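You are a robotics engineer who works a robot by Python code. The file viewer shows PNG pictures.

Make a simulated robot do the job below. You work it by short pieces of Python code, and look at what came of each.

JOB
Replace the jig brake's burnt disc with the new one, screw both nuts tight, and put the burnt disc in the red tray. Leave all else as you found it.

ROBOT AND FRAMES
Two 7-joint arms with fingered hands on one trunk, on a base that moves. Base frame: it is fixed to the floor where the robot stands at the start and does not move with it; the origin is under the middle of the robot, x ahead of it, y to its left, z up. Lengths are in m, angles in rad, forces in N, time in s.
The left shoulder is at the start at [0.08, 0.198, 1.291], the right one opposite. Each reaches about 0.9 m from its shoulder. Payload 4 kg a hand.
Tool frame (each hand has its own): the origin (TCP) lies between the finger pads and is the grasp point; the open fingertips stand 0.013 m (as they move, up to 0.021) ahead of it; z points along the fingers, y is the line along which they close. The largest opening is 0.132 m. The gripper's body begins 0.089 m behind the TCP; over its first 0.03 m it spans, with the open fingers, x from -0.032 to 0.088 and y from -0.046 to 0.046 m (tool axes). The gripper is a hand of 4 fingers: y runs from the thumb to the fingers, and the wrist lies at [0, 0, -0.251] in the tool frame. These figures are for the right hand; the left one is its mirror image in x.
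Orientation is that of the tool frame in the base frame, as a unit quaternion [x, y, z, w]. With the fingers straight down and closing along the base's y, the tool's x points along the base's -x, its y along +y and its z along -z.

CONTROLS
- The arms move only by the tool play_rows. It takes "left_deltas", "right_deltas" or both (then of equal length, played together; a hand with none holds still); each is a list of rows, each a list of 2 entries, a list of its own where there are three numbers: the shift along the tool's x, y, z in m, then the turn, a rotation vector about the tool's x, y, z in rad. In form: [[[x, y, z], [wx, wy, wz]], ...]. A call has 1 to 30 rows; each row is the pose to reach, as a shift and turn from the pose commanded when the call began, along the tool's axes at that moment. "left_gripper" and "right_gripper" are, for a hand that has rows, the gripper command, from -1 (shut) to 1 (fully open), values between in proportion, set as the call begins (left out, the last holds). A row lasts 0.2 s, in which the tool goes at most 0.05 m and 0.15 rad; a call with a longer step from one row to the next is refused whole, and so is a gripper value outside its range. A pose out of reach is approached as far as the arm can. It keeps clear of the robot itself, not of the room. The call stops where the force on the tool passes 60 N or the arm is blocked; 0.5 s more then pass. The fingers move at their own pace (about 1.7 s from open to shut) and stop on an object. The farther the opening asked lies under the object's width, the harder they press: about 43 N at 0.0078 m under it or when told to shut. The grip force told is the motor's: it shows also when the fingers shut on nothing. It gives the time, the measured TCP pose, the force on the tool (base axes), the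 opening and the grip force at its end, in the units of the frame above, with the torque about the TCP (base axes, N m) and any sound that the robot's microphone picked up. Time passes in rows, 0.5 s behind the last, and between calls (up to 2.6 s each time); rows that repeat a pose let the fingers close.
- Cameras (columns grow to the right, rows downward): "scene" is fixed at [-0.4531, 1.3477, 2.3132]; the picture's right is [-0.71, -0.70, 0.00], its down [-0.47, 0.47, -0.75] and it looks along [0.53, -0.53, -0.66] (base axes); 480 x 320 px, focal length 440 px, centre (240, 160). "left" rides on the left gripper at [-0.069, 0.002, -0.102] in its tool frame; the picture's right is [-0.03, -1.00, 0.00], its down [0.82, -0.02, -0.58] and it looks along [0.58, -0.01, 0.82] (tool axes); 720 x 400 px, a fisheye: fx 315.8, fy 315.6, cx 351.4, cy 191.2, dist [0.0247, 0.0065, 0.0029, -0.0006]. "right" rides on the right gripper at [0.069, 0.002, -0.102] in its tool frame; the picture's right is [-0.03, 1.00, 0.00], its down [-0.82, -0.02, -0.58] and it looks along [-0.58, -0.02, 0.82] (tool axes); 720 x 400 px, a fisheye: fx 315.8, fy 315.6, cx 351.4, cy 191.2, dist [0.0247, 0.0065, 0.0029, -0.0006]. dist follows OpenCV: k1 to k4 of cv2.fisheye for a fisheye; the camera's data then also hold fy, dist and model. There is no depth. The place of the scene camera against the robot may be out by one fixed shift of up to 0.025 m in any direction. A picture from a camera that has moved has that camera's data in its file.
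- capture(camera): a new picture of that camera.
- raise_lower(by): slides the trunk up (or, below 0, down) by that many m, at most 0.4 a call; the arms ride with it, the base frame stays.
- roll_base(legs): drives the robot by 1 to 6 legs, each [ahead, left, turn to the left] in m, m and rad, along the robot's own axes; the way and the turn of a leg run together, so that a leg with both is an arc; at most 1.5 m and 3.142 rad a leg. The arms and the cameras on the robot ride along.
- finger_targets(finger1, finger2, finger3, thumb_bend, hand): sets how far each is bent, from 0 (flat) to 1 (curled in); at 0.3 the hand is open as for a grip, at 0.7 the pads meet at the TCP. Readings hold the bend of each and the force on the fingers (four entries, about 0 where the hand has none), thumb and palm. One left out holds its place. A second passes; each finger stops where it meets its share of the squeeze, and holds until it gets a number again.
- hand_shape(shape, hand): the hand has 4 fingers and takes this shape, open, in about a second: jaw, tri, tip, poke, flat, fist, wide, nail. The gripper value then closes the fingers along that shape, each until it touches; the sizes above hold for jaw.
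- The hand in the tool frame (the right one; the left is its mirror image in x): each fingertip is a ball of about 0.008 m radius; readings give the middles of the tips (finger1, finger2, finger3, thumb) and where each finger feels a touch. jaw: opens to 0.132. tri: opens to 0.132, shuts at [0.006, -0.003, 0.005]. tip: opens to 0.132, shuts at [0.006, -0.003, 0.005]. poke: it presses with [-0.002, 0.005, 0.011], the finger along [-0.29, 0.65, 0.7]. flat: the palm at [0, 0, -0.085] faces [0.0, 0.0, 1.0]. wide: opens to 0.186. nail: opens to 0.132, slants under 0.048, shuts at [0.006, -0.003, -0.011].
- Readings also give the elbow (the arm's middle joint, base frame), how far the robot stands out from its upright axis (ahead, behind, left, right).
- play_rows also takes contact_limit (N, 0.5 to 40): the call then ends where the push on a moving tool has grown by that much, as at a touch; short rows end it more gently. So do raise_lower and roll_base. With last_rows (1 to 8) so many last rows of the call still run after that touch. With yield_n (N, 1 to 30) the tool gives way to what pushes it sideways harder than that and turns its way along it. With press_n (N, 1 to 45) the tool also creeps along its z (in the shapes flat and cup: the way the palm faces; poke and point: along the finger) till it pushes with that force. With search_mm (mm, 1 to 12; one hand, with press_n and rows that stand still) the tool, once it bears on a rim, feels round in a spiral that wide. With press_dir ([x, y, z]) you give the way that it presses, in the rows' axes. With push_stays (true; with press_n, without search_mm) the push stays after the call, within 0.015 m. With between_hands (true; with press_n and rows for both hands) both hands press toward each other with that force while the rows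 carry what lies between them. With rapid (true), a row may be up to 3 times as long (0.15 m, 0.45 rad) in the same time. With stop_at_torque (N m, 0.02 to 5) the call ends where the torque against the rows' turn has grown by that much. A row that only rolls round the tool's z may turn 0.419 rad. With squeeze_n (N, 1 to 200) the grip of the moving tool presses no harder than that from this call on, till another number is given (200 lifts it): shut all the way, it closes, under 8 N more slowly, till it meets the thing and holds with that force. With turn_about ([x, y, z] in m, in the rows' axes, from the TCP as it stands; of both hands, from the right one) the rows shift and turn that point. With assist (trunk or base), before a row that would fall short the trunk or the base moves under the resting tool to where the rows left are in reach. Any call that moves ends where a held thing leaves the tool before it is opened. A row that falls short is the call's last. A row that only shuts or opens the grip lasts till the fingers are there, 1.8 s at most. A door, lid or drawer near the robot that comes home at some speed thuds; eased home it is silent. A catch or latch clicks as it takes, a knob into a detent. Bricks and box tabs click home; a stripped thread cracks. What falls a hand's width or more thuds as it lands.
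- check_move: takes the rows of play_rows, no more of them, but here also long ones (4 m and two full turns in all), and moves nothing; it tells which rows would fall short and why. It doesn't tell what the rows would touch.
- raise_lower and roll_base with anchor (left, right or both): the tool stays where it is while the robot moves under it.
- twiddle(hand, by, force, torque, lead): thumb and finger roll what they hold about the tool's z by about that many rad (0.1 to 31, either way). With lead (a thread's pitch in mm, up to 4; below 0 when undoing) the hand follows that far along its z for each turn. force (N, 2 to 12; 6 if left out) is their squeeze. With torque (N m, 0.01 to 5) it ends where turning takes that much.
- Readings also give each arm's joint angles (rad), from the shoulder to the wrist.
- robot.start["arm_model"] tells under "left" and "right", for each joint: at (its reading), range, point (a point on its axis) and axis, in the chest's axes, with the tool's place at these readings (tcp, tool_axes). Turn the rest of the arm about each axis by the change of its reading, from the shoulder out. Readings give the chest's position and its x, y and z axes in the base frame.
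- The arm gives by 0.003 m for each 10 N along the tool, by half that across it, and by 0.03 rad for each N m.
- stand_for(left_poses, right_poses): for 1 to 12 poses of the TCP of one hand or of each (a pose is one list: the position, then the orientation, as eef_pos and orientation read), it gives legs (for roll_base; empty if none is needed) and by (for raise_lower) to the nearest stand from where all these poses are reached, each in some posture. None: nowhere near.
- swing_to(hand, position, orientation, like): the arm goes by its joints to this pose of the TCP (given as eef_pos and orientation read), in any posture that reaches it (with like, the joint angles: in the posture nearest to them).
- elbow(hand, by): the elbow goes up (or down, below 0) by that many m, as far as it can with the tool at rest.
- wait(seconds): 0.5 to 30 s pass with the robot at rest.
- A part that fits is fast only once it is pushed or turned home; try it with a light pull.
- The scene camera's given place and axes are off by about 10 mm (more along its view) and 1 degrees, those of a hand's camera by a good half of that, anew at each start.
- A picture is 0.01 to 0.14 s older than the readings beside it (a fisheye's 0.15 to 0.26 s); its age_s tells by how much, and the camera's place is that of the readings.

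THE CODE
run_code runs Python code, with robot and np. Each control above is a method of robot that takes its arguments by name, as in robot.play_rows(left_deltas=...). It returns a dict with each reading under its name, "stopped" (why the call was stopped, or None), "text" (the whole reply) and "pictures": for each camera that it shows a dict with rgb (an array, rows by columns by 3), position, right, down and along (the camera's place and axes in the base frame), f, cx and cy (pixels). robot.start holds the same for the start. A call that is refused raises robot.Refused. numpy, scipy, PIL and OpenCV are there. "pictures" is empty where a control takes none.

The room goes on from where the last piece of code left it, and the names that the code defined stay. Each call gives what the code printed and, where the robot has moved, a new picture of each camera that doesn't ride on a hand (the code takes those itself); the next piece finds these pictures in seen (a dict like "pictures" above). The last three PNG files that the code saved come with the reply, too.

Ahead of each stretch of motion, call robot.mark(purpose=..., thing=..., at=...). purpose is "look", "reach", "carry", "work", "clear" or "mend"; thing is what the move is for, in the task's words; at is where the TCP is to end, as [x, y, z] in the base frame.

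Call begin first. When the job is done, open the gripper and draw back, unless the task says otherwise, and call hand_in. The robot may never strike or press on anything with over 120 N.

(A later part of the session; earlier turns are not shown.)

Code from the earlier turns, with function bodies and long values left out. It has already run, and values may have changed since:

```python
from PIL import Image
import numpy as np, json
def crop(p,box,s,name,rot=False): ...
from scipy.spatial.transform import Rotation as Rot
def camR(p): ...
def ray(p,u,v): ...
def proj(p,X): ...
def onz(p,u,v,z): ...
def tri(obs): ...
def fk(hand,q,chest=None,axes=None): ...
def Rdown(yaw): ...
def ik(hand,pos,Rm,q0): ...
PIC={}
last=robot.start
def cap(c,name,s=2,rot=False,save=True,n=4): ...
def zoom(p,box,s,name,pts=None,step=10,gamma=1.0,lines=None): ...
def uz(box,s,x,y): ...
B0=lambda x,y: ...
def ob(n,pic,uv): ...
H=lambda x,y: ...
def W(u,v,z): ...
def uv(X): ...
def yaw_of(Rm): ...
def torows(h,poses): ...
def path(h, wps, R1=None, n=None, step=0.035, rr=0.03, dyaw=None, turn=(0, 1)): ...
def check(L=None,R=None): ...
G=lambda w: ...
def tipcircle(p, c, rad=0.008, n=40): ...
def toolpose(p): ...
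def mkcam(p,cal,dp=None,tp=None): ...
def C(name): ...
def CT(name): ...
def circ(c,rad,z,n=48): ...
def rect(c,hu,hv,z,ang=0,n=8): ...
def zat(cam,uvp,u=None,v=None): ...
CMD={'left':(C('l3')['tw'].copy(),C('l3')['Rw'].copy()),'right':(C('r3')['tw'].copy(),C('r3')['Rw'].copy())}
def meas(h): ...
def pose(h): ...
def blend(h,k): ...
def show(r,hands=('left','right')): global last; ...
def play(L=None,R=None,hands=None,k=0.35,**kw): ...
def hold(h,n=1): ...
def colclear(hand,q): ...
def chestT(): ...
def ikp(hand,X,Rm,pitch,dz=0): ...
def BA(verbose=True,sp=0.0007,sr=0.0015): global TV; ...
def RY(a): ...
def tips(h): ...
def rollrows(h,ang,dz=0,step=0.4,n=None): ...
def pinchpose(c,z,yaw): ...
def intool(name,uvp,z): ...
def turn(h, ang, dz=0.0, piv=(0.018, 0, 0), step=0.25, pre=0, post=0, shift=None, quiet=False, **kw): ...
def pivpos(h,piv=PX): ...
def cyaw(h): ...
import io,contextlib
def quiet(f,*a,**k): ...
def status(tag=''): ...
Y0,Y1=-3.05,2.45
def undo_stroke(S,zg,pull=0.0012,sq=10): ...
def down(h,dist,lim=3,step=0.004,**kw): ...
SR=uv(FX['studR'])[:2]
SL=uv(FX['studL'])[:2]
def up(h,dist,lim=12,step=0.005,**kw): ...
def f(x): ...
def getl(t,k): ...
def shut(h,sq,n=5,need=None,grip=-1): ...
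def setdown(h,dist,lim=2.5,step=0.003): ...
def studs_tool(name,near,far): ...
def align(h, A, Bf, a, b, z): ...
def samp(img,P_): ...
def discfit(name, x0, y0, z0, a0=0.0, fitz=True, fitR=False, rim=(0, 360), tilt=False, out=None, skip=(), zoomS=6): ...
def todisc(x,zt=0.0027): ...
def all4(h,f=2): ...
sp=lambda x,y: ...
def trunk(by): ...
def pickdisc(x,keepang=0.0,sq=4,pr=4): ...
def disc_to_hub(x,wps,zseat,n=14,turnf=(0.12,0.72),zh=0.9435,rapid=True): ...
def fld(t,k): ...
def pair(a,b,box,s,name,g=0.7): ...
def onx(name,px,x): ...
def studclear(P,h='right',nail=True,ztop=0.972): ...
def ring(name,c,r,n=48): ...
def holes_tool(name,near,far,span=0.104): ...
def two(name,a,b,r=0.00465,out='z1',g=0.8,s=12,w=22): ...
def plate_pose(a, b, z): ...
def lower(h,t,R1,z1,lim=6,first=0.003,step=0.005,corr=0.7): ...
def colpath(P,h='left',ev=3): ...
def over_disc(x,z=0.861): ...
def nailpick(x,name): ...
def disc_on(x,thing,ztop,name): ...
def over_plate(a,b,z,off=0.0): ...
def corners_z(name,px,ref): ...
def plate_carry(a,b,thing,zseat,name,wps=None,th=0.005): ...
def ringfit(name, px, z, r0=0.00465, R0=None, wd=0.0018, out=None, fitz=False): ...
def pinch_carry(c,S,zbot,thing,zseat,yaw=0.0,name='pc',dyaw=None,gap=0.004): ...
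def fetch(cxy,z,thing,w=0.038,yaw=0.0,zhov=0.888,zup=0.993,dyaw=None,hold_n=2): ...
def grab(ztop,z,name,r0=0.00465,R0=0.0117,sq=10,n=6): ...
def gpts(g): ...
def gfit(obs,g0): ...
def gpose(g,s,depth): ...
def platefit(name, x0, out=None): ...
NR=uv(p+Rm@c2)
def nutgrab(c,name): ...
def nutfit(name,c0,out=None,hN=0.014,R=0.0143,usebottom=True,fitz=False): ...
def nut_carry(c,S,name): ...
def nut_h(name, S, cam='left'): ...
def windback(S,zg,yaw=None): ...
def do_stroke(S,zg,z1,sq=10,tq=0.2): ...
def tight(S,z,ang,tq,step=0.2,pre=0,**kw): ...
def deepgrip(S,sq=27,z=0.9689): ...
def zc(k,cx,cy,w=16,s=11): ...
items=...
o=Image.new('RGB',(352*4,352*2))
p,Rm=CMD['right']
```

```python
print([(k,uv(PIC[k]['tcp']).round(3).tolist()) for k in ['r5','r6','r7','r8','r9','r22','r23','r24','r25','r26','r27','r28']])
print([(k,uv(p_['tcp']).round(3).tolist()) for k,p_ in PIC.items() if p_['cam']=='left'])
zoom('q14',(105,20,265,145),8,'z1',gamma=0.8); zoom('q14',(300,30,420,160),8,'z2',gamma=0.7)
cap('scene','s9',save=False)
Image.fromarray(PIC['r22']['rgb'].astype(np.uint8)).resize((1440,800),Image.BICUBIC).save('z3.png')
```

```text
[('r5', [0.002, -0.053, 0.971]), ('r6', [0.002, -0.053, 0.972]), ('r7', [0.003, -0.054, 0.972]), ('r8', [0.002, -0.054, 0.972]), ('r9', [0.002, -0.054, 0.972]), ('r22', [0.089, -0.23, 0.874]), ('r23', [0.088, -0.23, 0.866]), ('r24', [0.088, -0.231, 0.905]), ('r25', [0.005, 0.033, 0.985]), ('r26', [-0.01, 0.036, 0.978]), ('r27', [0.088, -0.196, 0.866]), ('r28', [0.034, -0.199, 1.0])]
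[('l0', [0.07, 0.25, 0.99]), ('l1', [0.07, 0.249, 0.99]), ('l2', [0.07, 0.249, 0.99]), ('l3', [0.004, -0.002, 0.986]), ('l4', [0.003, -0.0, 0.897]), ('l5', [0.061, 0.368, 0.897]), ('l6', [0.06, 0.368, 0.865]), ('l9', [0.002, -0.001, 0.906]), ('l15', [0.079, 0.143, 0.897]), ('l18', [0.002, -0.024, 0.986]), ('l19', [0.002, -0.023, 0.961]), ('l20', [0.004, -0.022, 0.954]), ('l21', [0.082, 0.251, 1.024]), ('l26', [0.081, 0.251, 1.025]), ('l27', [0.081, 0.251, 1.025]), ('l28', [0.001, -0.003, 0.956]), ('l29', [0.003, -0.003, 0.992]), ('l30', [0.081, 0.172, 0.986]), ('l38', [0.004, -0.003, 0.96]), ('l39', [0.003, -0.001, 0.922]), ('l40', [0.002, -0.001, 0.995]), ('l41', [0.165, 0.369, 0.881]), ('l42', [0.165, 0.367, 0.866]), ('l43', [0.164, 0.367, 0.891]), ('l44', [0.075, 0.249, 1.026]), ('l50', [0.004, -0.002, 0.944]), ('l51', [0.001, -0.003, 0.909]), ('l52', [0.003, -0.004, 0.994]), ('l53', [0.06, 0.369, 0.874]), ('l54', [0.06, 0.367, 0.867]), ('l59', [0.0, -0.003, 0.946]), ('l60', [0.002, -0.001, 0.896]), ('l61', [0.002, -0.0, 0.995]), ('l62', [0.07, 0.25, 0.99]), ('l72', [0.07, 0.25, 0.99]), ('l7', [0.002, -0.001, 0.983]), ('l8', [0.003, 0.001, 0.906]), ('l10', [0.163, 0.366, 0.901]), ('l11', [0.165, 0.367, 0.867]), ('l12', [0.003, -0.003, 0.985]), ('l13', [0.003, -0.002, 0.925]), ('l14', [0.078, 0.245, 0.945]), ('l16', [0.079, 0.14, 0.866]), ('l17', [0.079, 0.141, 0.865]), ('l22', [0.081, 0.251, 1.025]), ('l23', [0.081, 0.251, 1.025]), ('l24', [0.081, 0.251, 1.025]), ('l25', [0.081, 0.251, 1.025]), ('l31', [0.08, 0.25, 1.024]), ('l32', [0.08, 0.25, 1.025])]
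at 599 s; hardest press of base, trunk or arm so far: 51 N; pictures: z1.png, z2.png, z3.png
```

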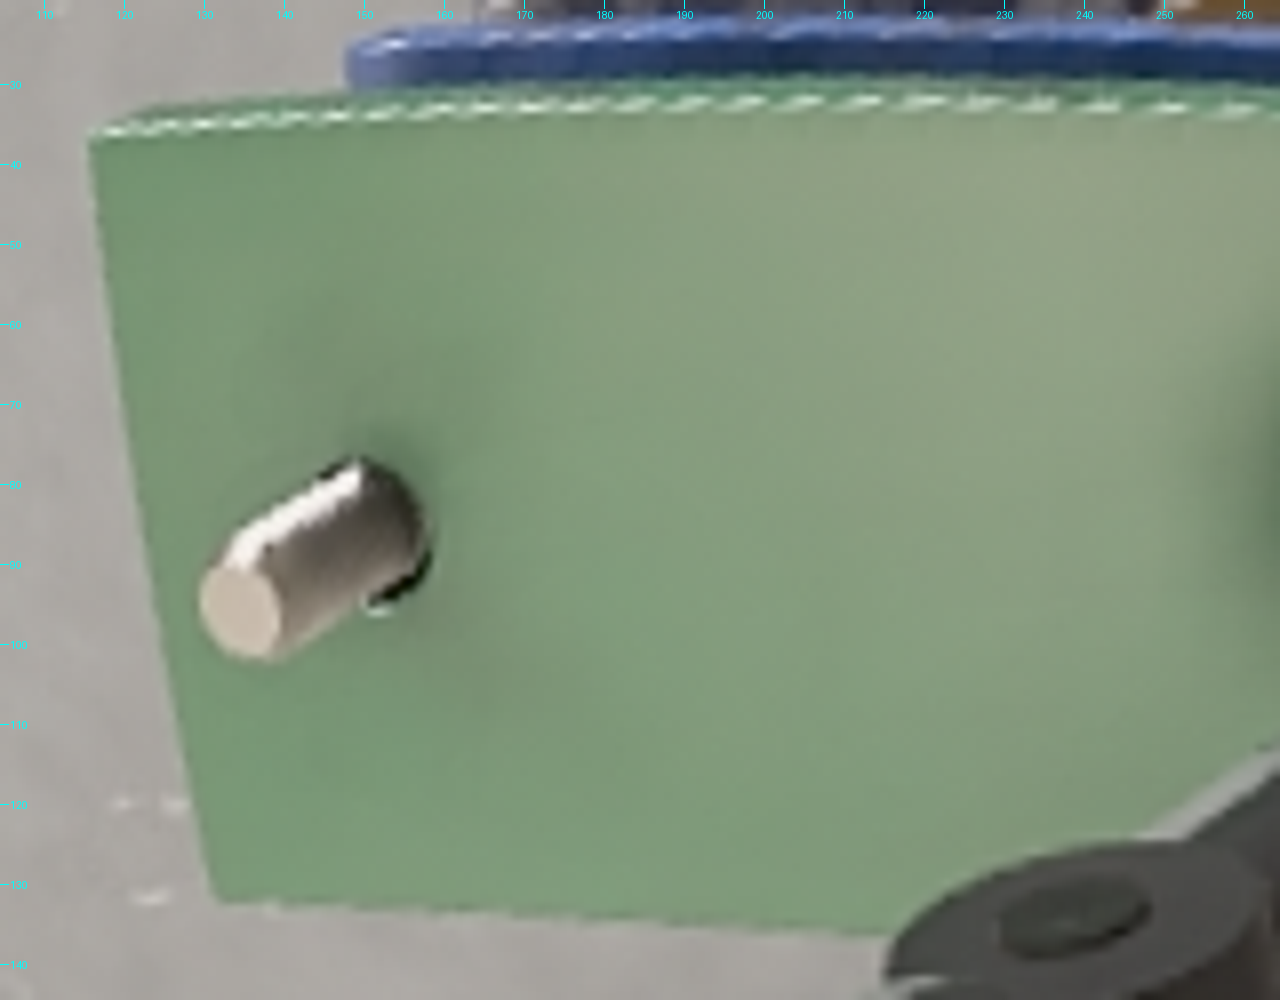

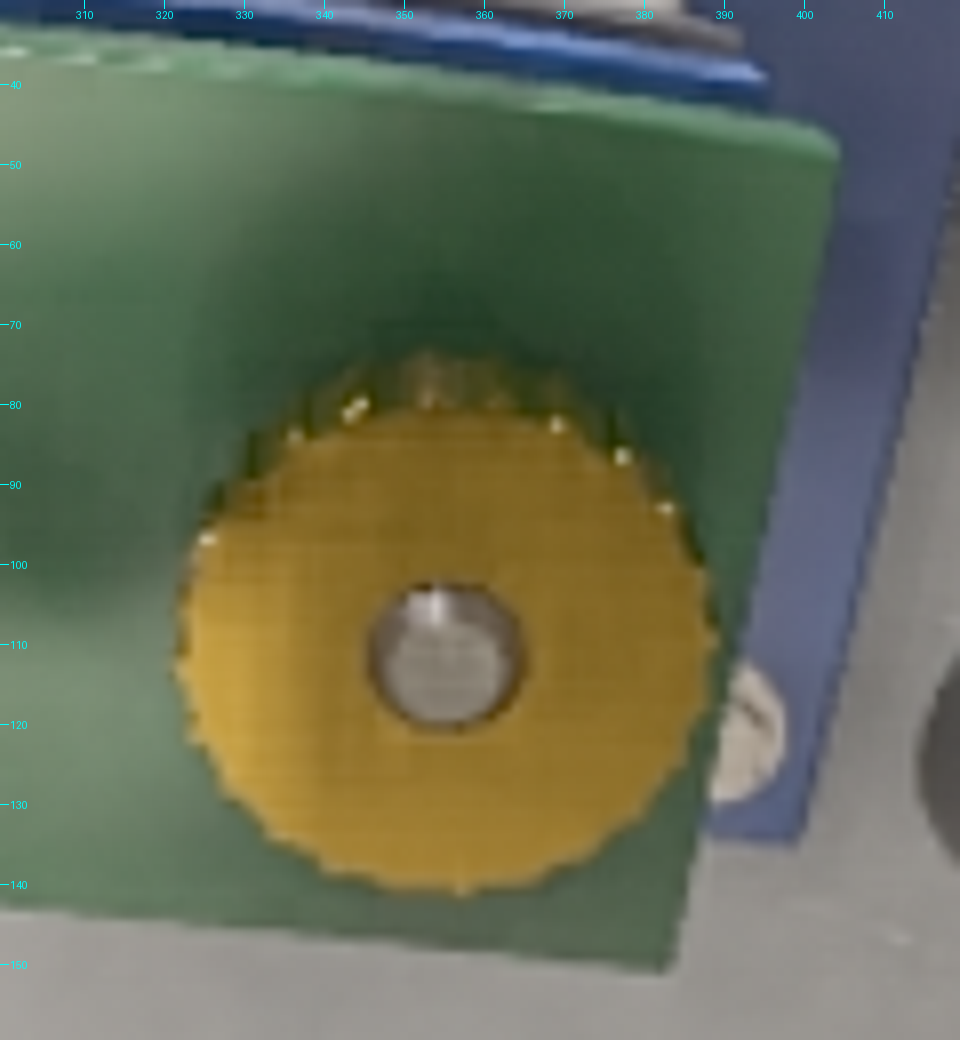

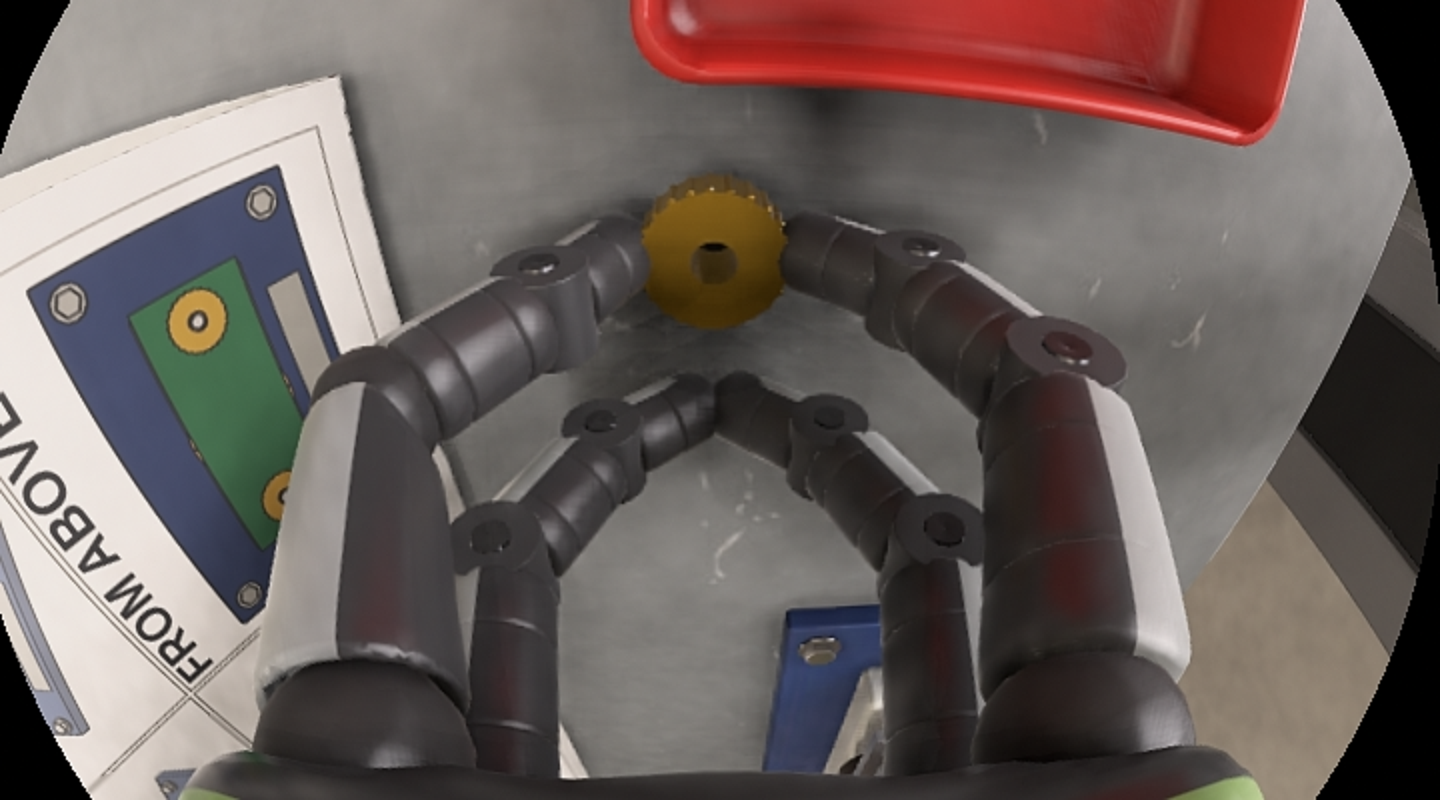

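```python
def z_on_axis(name,px,S):
    o,d=ray(C(name),*px); s=W(S[0],S[1],0); t=((s-o)[:2]@d[:2])/(d[:2]@d[:2]); X=o+t*d; return X[2],np.linalg.norm((X-s)[:2])
print('now: top',z_on_axis('q14',(133.8,95.2),SR),'base',z_on_axis('q14',(151.5,85.2),SR))
obs2={'q14':{2:(115.2,35.6),0:(404,48.8),1:(383.3,150.6),3:(131.3,131.6)}}
g2=gfit(obs2,np.array([0.0027,-0.0017,0.9536,0,0,0]))
Image.fromarray(PIC['r25']['rgb'].astype(np.uint8)).resize((1440,800),Image.BICUBIC).save('z3.png')
q=proj(C('r25'),W(*SL,0.967))[0]; o=Image.new('RGB',(704,352)); o.paste(zc('r25',int(q[0]),int(q[1])),(0,0)); o.paste(zc('q14',355,111),(352,0)); o.save('z1.png')
```

```text
now: top (np.float64(0.9709668017529068), np.float64(0.00018536310062770037)) base (np.float64(0.9551112380526914), np.float64(0.0008442553997100566))
green [ 0.0027 -0.0013  0.9547 -0.0323 -0.0048  0.0127] rms px 0.32
at 599 s; hardest press of base, trunk or arm so far: 51 N; pictures: z3.png, z1.png
```

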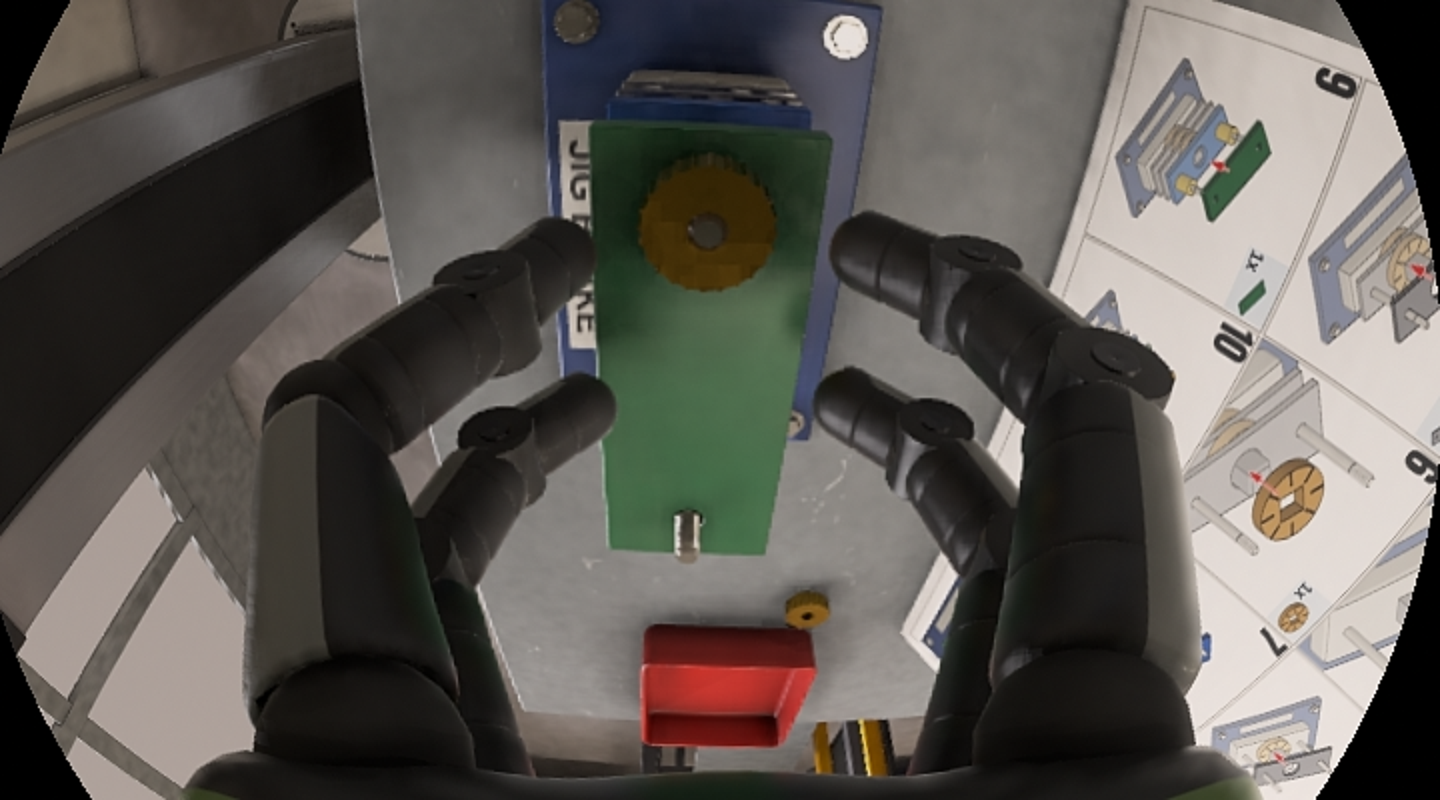

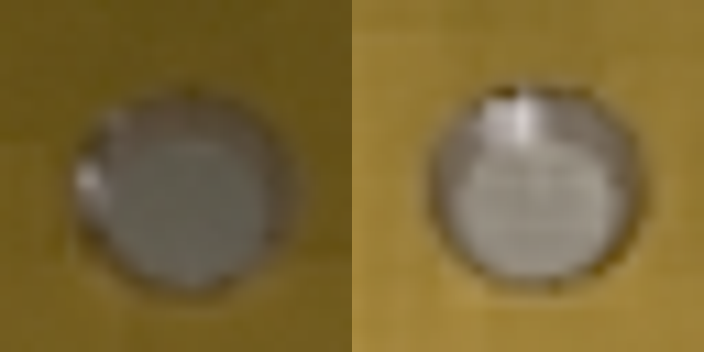

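```python
zoom('r25',(285,50,425,290),5,'z1',gamma=0.8)
g3=gfit({'r25':{0:H(591,124),1:H(831,136),2:H(609,548),3:H(766,553)}},np.array([0.0027,-0.0017,0.9536,0,0,0]))
print('then: top',z_on_axis('r25',H(686,553),SR),'base',z_on_axis('r25',H(687.5,520),SR))
for k in ('r2','r3','r4'): print(k,uv(PIC[k]['tcp']))
Image.fromarray(PIC['r4']['rgb'].astype(np.uint8)).resize((1440,800),Image.BICUBIC).save('z3.png')
```

```text
green [ 0.0031 -0.0016  0.9515 -0.0057  0.0066  0.009 ] rms px 0.44
then: top (np.float64(0.9668763518615738), np.float64(0.00011954153054478864)) base (np.float64(0.9531908677400261), np.float64(8.403899985514784e-05))
r2 [0.0688 0.0006 1.0705]
r3 [ 0.0007 -0.0528  1.0194]
r4 [ 0.003  -0.0532  0.9691]
at 599 s; hardest press of base, trunk or arm so far: 51 N; pictures: z1.png, z3.png
```

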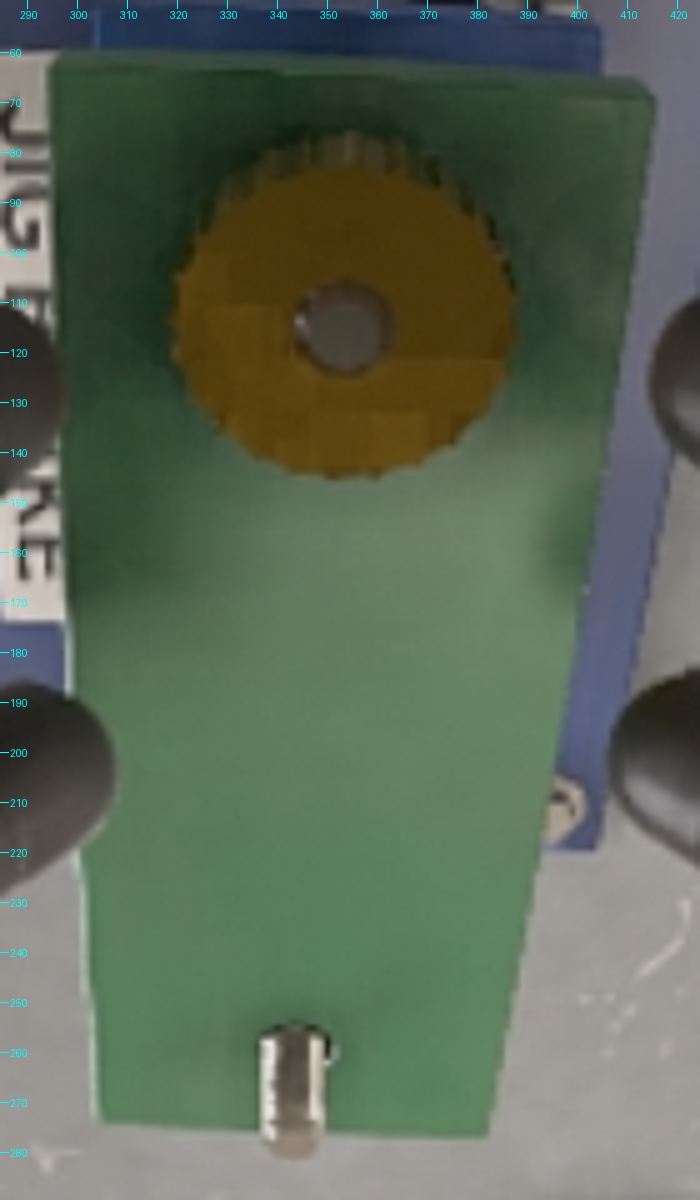

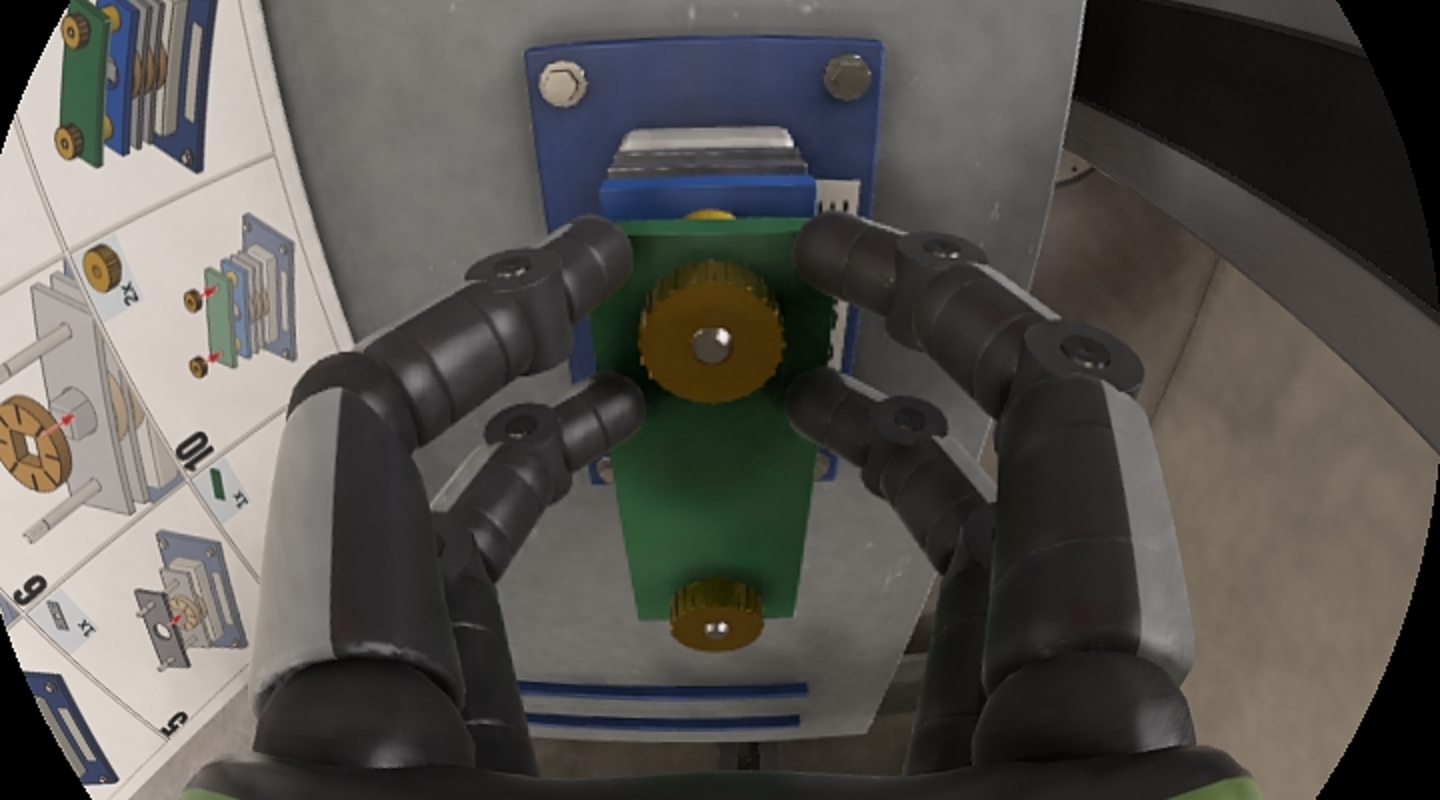

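```python
robot.mark(purpose='mend',thing='left nut',at=pinchpose(SL,0.9703,Y1)[0].tolist())
r=quiet(turn,'right',Y0-cyaw('right'),step=0.28,post=1,shift=W(*SL,0.9693)-pivpos('right'),rapid=True); blend('right',0.25); status('down')
cap('right','q15',n=6,save=False); p,Rm=meas('right'); c=nutfit('q15',[0.0175,0,p[2]-0.9662],usebottom=False,out='z1')
ang=Y1-cyaw('right')
r=quiet(turn,'right',ang,piv=(0.0178,0,0),step=0.33,pre=4,post=3,shift=W(*SL,0.9693+0.0011)-pivpos('right'),rapid=True,right_gripper=-1,squeeze_n=14); status('undone')
cap('left','l33',n=8,save=False); cap('right','q16',n=8,save=False)
pair(['l22','l32','l33'],None,(275,255,395,385),4,'z2',g=0.8); zoom('q16',(297,80,417,185),7,'z3',gamma=0.7)
```

```text
down t 600.9 piv [0.0031 0.0491 0.969 ] cmd z 0.9692 F [-0.1  0.   0.4] Tz 0.01 ff 0.0 0.0 tips y 0.03 -0.0303 z 0.0061 0.0047 j7 2.601
nut q15 [ 0.0182 -0.0004  0.0028] n 42 res top -0.00 bottom 0.00 rms 0.11
undone t 606.6 piv [0.0028 0.0498 0.9709] cmd z 0.9704 F [-1.5  0.1  0.4] Tz -0.03 ff 12.5 13.3 tips y 0.0172 -0.0195 z 0.0048 0.0045 j7 -2.545
at 607 s; hardest press of base, trunk or arm so far: 51 N; pictures: scene, z1.png, z2.png, z3.png
```

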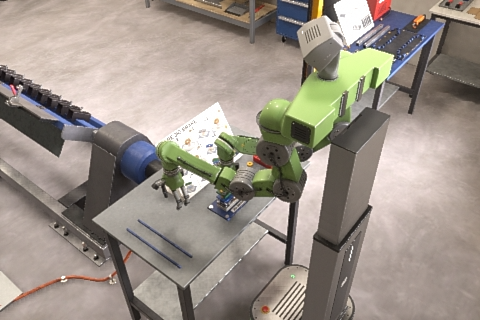

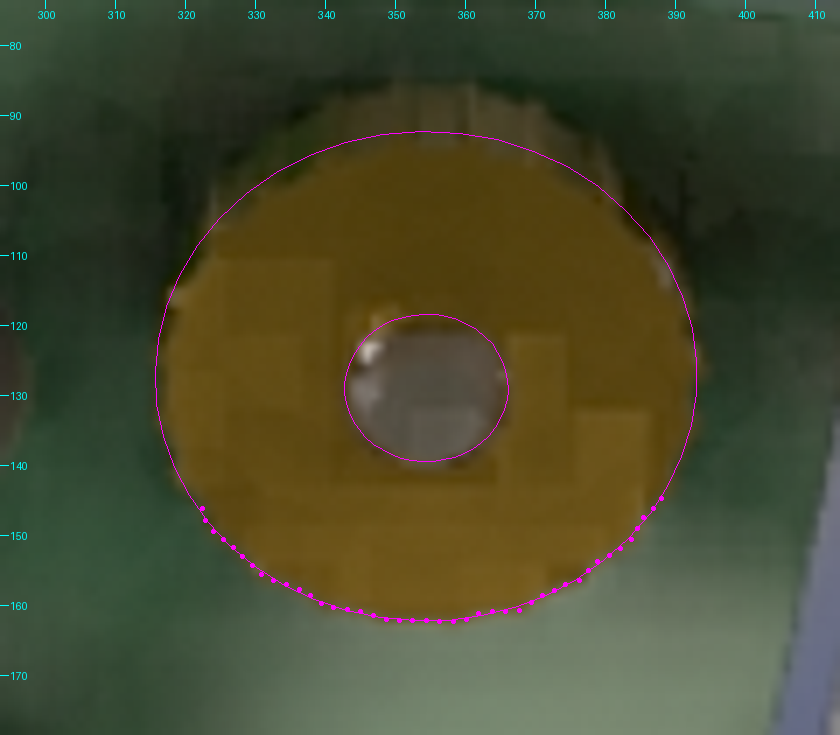

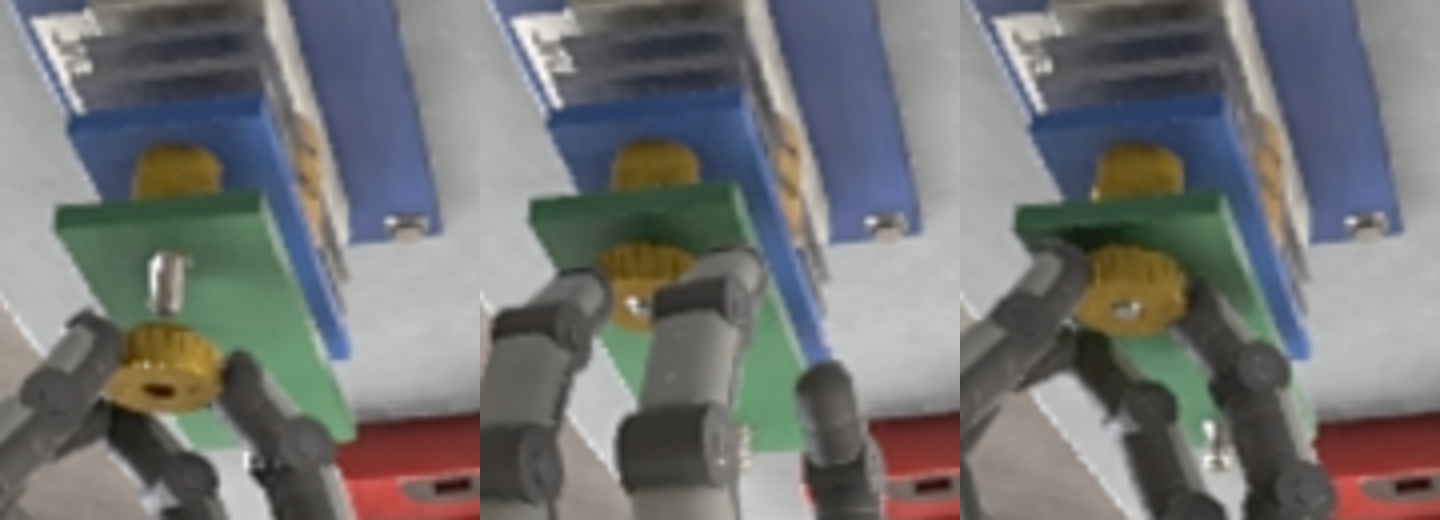

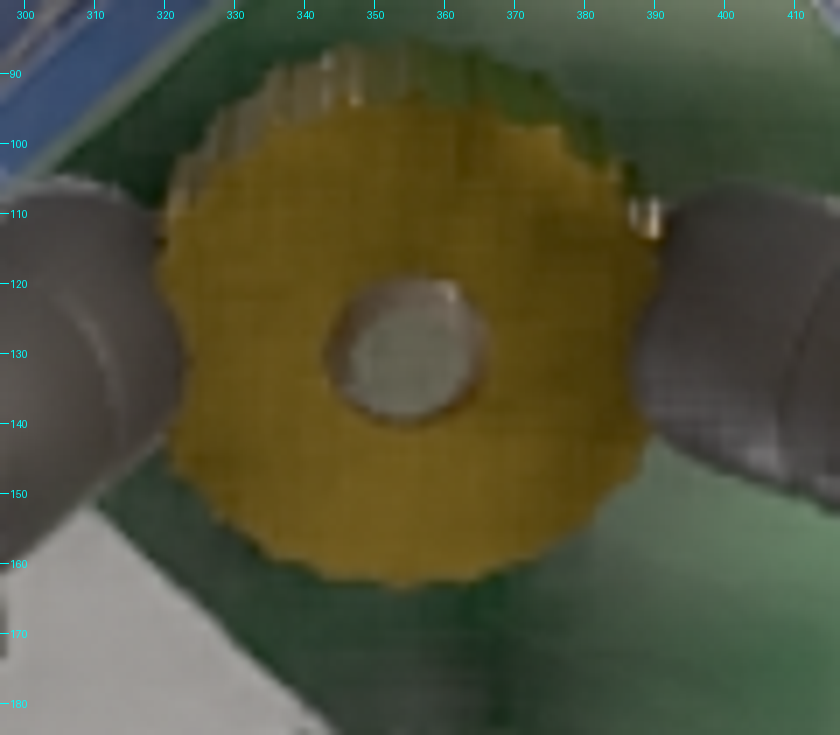

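```python
tn,Rn=pinchpose(NR[:2],0.886,0.0); robot.mark(purpose='reach',thing='right nut',at=pinchpose(NR[:2],0.8645,0.0)[0].tolist())
p,Rm=CMD['right']; a_=p.copy(); a_[2]=0.998; b_=tn.copy(); b_[2]=0.99
P=hold('right',2)+path('right',[a_,b_,tn],Rn,n=25,rr=[0.012,0.08],turn=(0.05,0.93),dyaw=-cyaw('right'))
print(max(np.linalg.norm(Rot.from_matrix(a[1].T@b[1]).as_rotvec()) for a,b in zip(P[:-1],P[1:])),studclear(P,nail=False))
r=quiet(play,R=P+[P[-1]],right_gripper=G(0.042)); status('over')
cap('right','q17',n=8); p,Rm=meas('right'); ZN=0.862
c=ringfit('q17',proj(C('q17'),W(NR[0],NR[1],ZN))[0],p[2]-ZN,r0=0.0043,R0=0.014,wd=0.002,out='z1'); nutfit('q17',c,usebottom=False)
```

```text
0.14277388129707452 [0.017 0.017 0.017 0.017 0.018 0.018 0.009 0.013 0.007 0.014 0.017 0.01  0.017 0.033 0.051 0.072 0.093 0.115 0.135 0.15  0.151 0.147 0.142 0.142 0.142 0.142
 0.142]
over t 614.2 piv [ 0.087  -0.2493  0.885 ] cmd z 0.8857 F [-0.5  0.5 -0.4] Tz -0.01 ff 0.1 0.0 tips y 0.0287 -0.0296 z 0.0044 0.0047 j7 -0.672
ring q17 [ 0.0159 -0.0001  0.0231] r 0.0043 n 45 rms 0.40
nut q17 [ 0.0163 -0.0003  0.0231] n 42 res top -0.00 bottom 0.00 rms 0.09
at 614 s; hardest press of base, trunk or arm so far: 51 N; pictures: scene, q17.png, z1.png
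```

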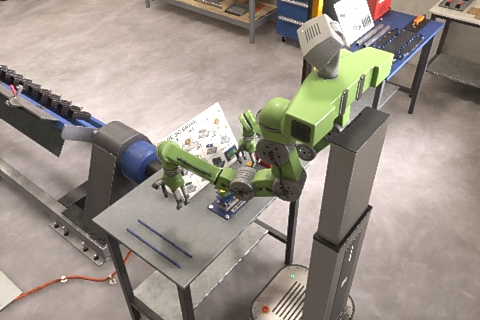

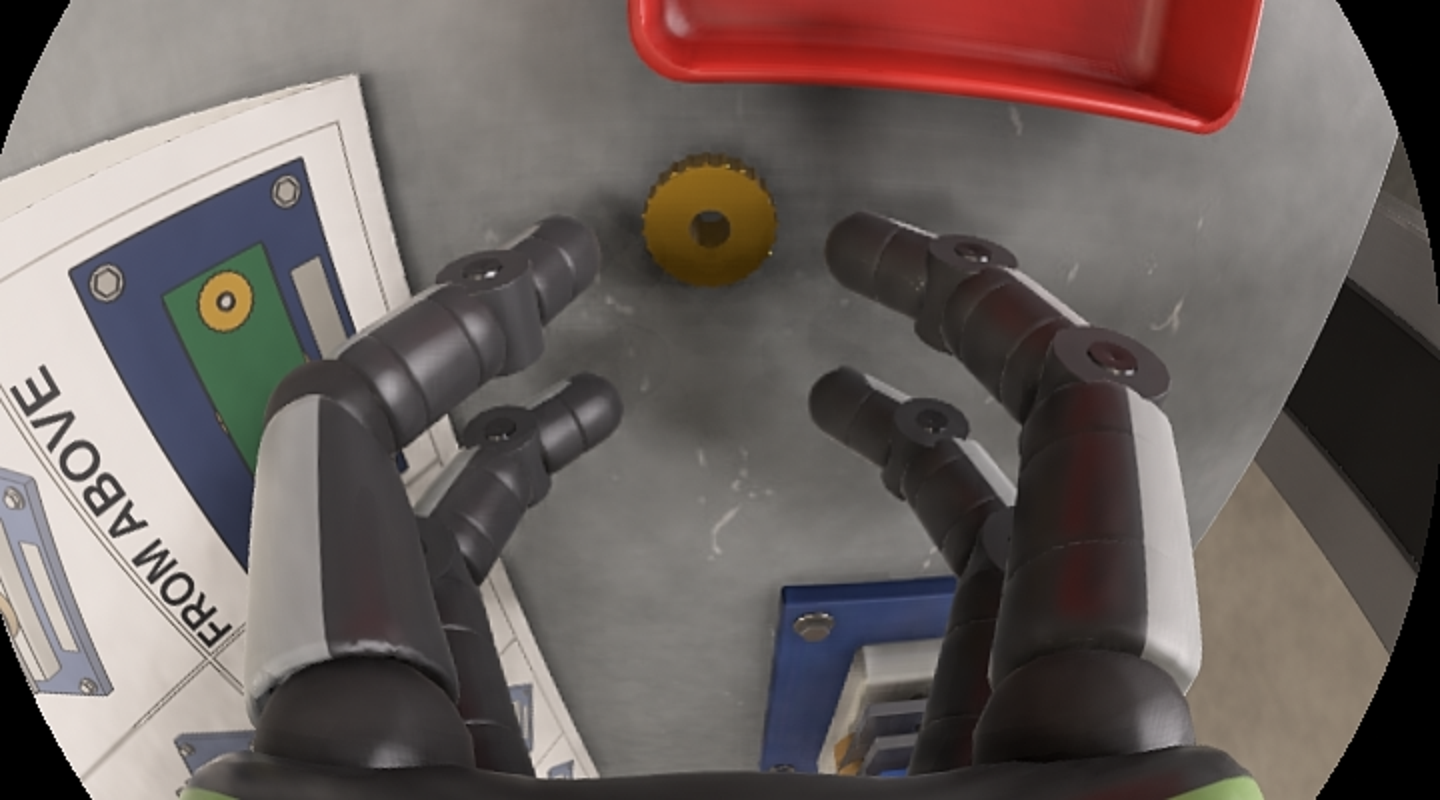

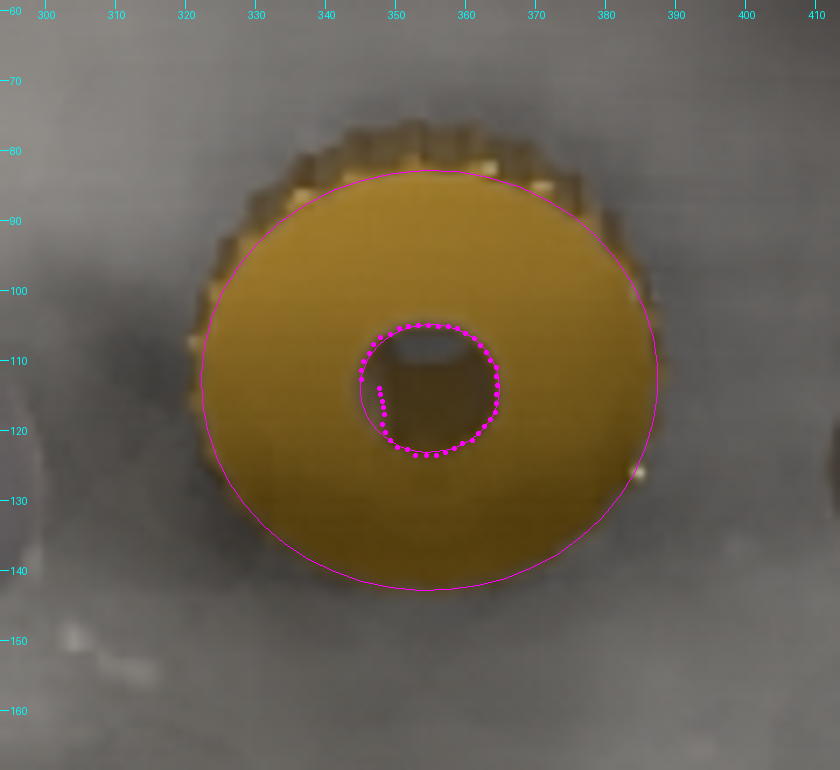

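```python
c=nutgrab(np.array([0.016-0.0012,-0.0002,0]),'q18'); zt=meas('right')[0][2]-ZN
c=nutfit('q18',[0.017,0,zt],usebottom=False,R=0.014)
if min(last['right_finger forces'][i] for i in (0,4))>6 and abs(c[0]-0.0175)<0.0025:
    t,R1=nut_carry(c,SR,'q19')
    c=nutfit('q19',c,out='z1',usebottom=False,R=0.014); p,Rm=meas('right'); print('bore at',uv(p+Rm@c),'stud',SR)
    cap('left','l34',n=6,save=False); zoom('l34',(280,290,400,400),8,'z2',gamma=0.8)
```

```text
q18 t 618.7 piv [ 0.0865 -0.2469  0.8642] cmd z 0.8643 F [-0.3  0.1  1.4] Tz -0.02 ff 9.5 8.3 tips y 0.0198 -0.016 z 0.005 0.004 j7 -0.607
ring q18 [0.0184 0.0023 0.0023] r 0.0044 n 45 rms 0.33
nut q18 [0.018  0.0023 0.0023] n 42 res top 0.03 bottom 0.00 rms 0.17
0.13212308242476645
nut t 624.8 piv [ 0.0029 -0.0495  0.9903] cmd z 0.9913 F [ 0.3 -0.2 -0.8] Tz -0.04 ff 8.8 8.8 tips y 0.0198 -0.0162 z 0.005 0.0042 j7 -2.78
nut q19 [0.0186 0.002  0.0023] n 42 res top 0.00 bottom 0.00 rms 0.14
bore at [ 0.0047 -0.0504  0.988 ] stud [ 0.0028 -0.0538]
at 625 s; hardest press of base, trunk or arm so far: 51 N; pictures: scene, q19.png, z1.png, z2.png
```

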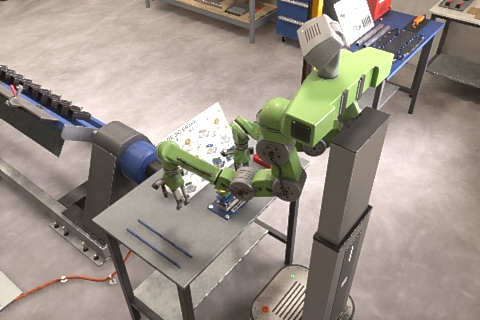

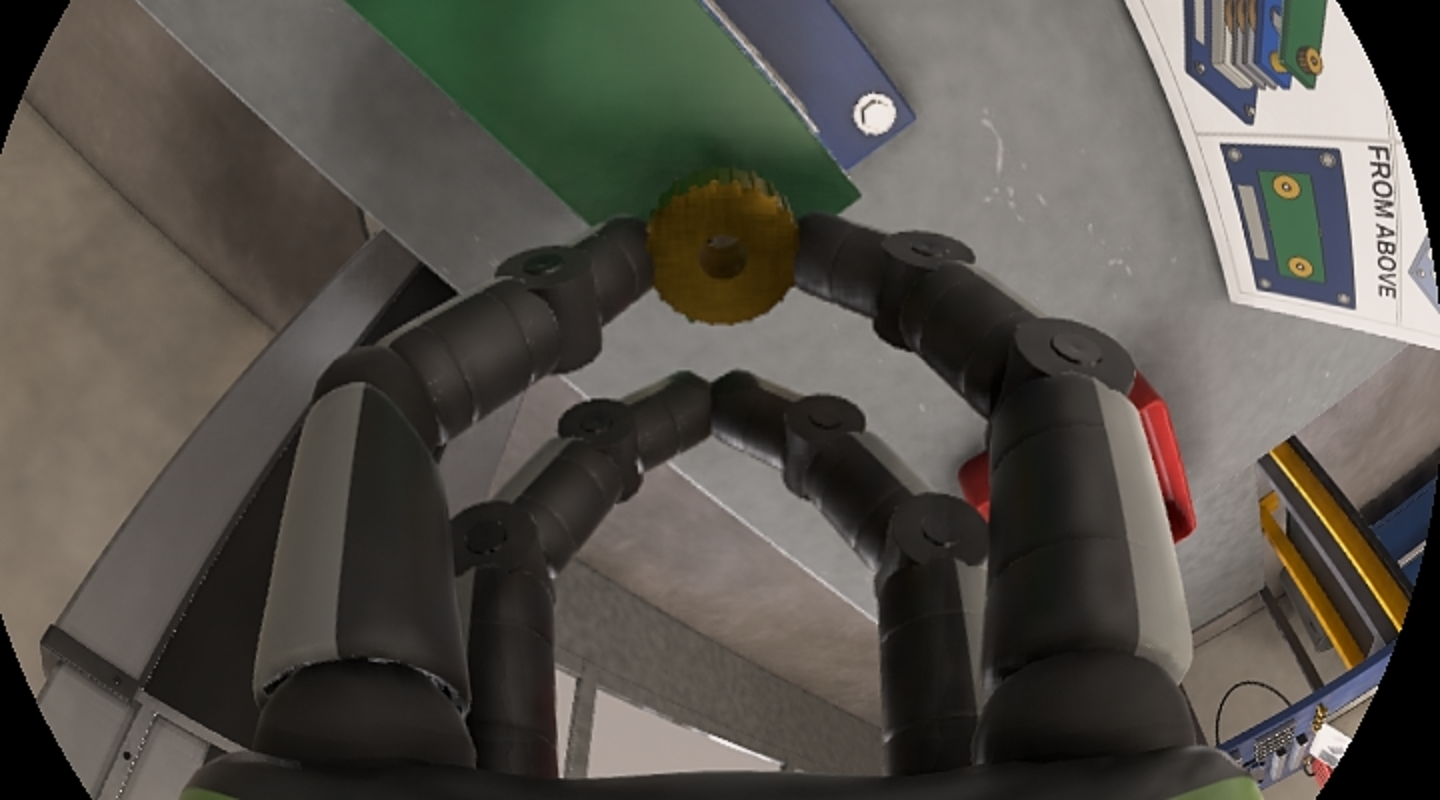

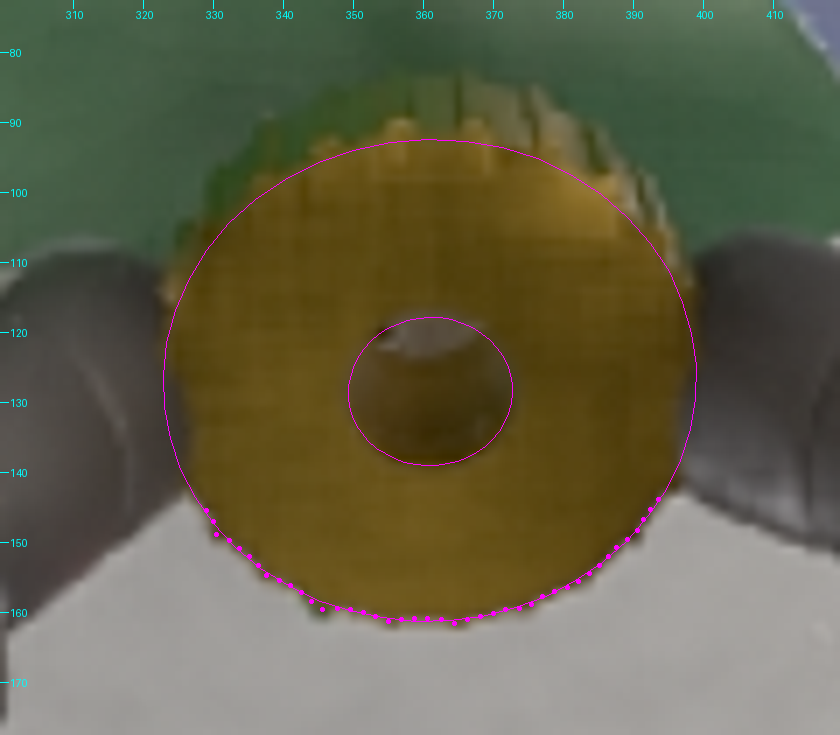

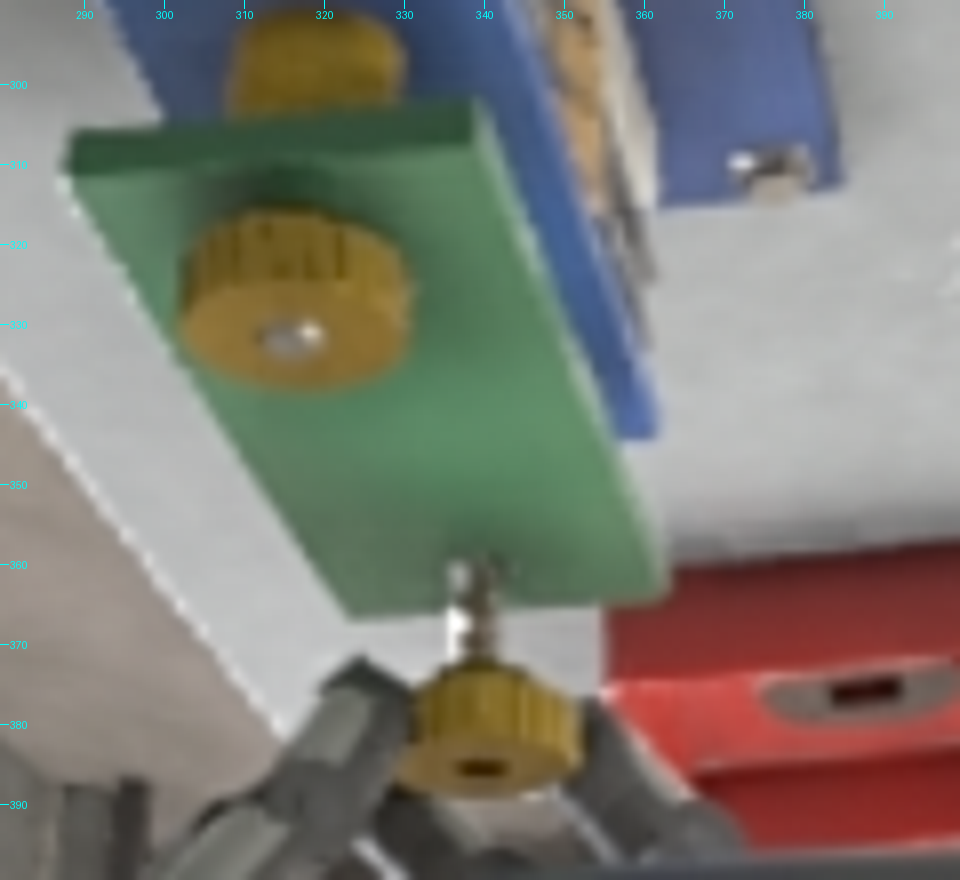

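```python
pc,Rc=CMD['right']; e=W(*SR,0)-(p+Rm@c); e[2]=0; lag=p-pc; lag[2]=0; print(e,lag)
q=pc+e+lag*0.6; q[2]=0.990
r=quiet(play,R=[((pc+q)/2,Rc),(q,Rc),(q,Rc)],k=0); p,Rm=meas('right'); e=W(*SR,0)-(p+Rm@c); e[2]=0; print('bore',uv(p+Rm@c))
if np.linalg.norm(e)<0.002:
    q=q+0.7*e
    with contextlib.redirect_stdout(io.StringIO()): r=play(R=[(np.r_[q[:2],z],Rc) for z in np.arange(0.9885,0.972,-0.002)],contact_limit=3)
    print(r['stopped']); status('on')
cap('right','q20',n=8,save=False); zoom('q20',(297,80,417,185),7,'z1',gamma=0.7)
cap('left','l35',n=6,save=False); zoom('l35',(280,290,400,400),8,'z2',gamma=0.8)
```

```text
[-0.0016 -0.0036  0.    ] [0.0009 0.0019 0.    ]
bore [ 0.0031 -0.0537  0.9861]
stopped in row 9 (right hand): the force on the tool changed by as much as was asked; the commanded pose now lies on the row's line, as far along as the tool got
on t 628.4 piv [ 0.0009 -0.0537  0.9734] cmd z 0.9734 F [-0.6 -0.6 -0.4] Tz 0.05 ff 9.1 9.2 tips y 0.0198 -0.0165 z 0.005 0.0052 j7 -2.717
at 628 s; hardest press of base, trunk or arm so far: 51 N; pictures: scene, z1.png, z2.png
```

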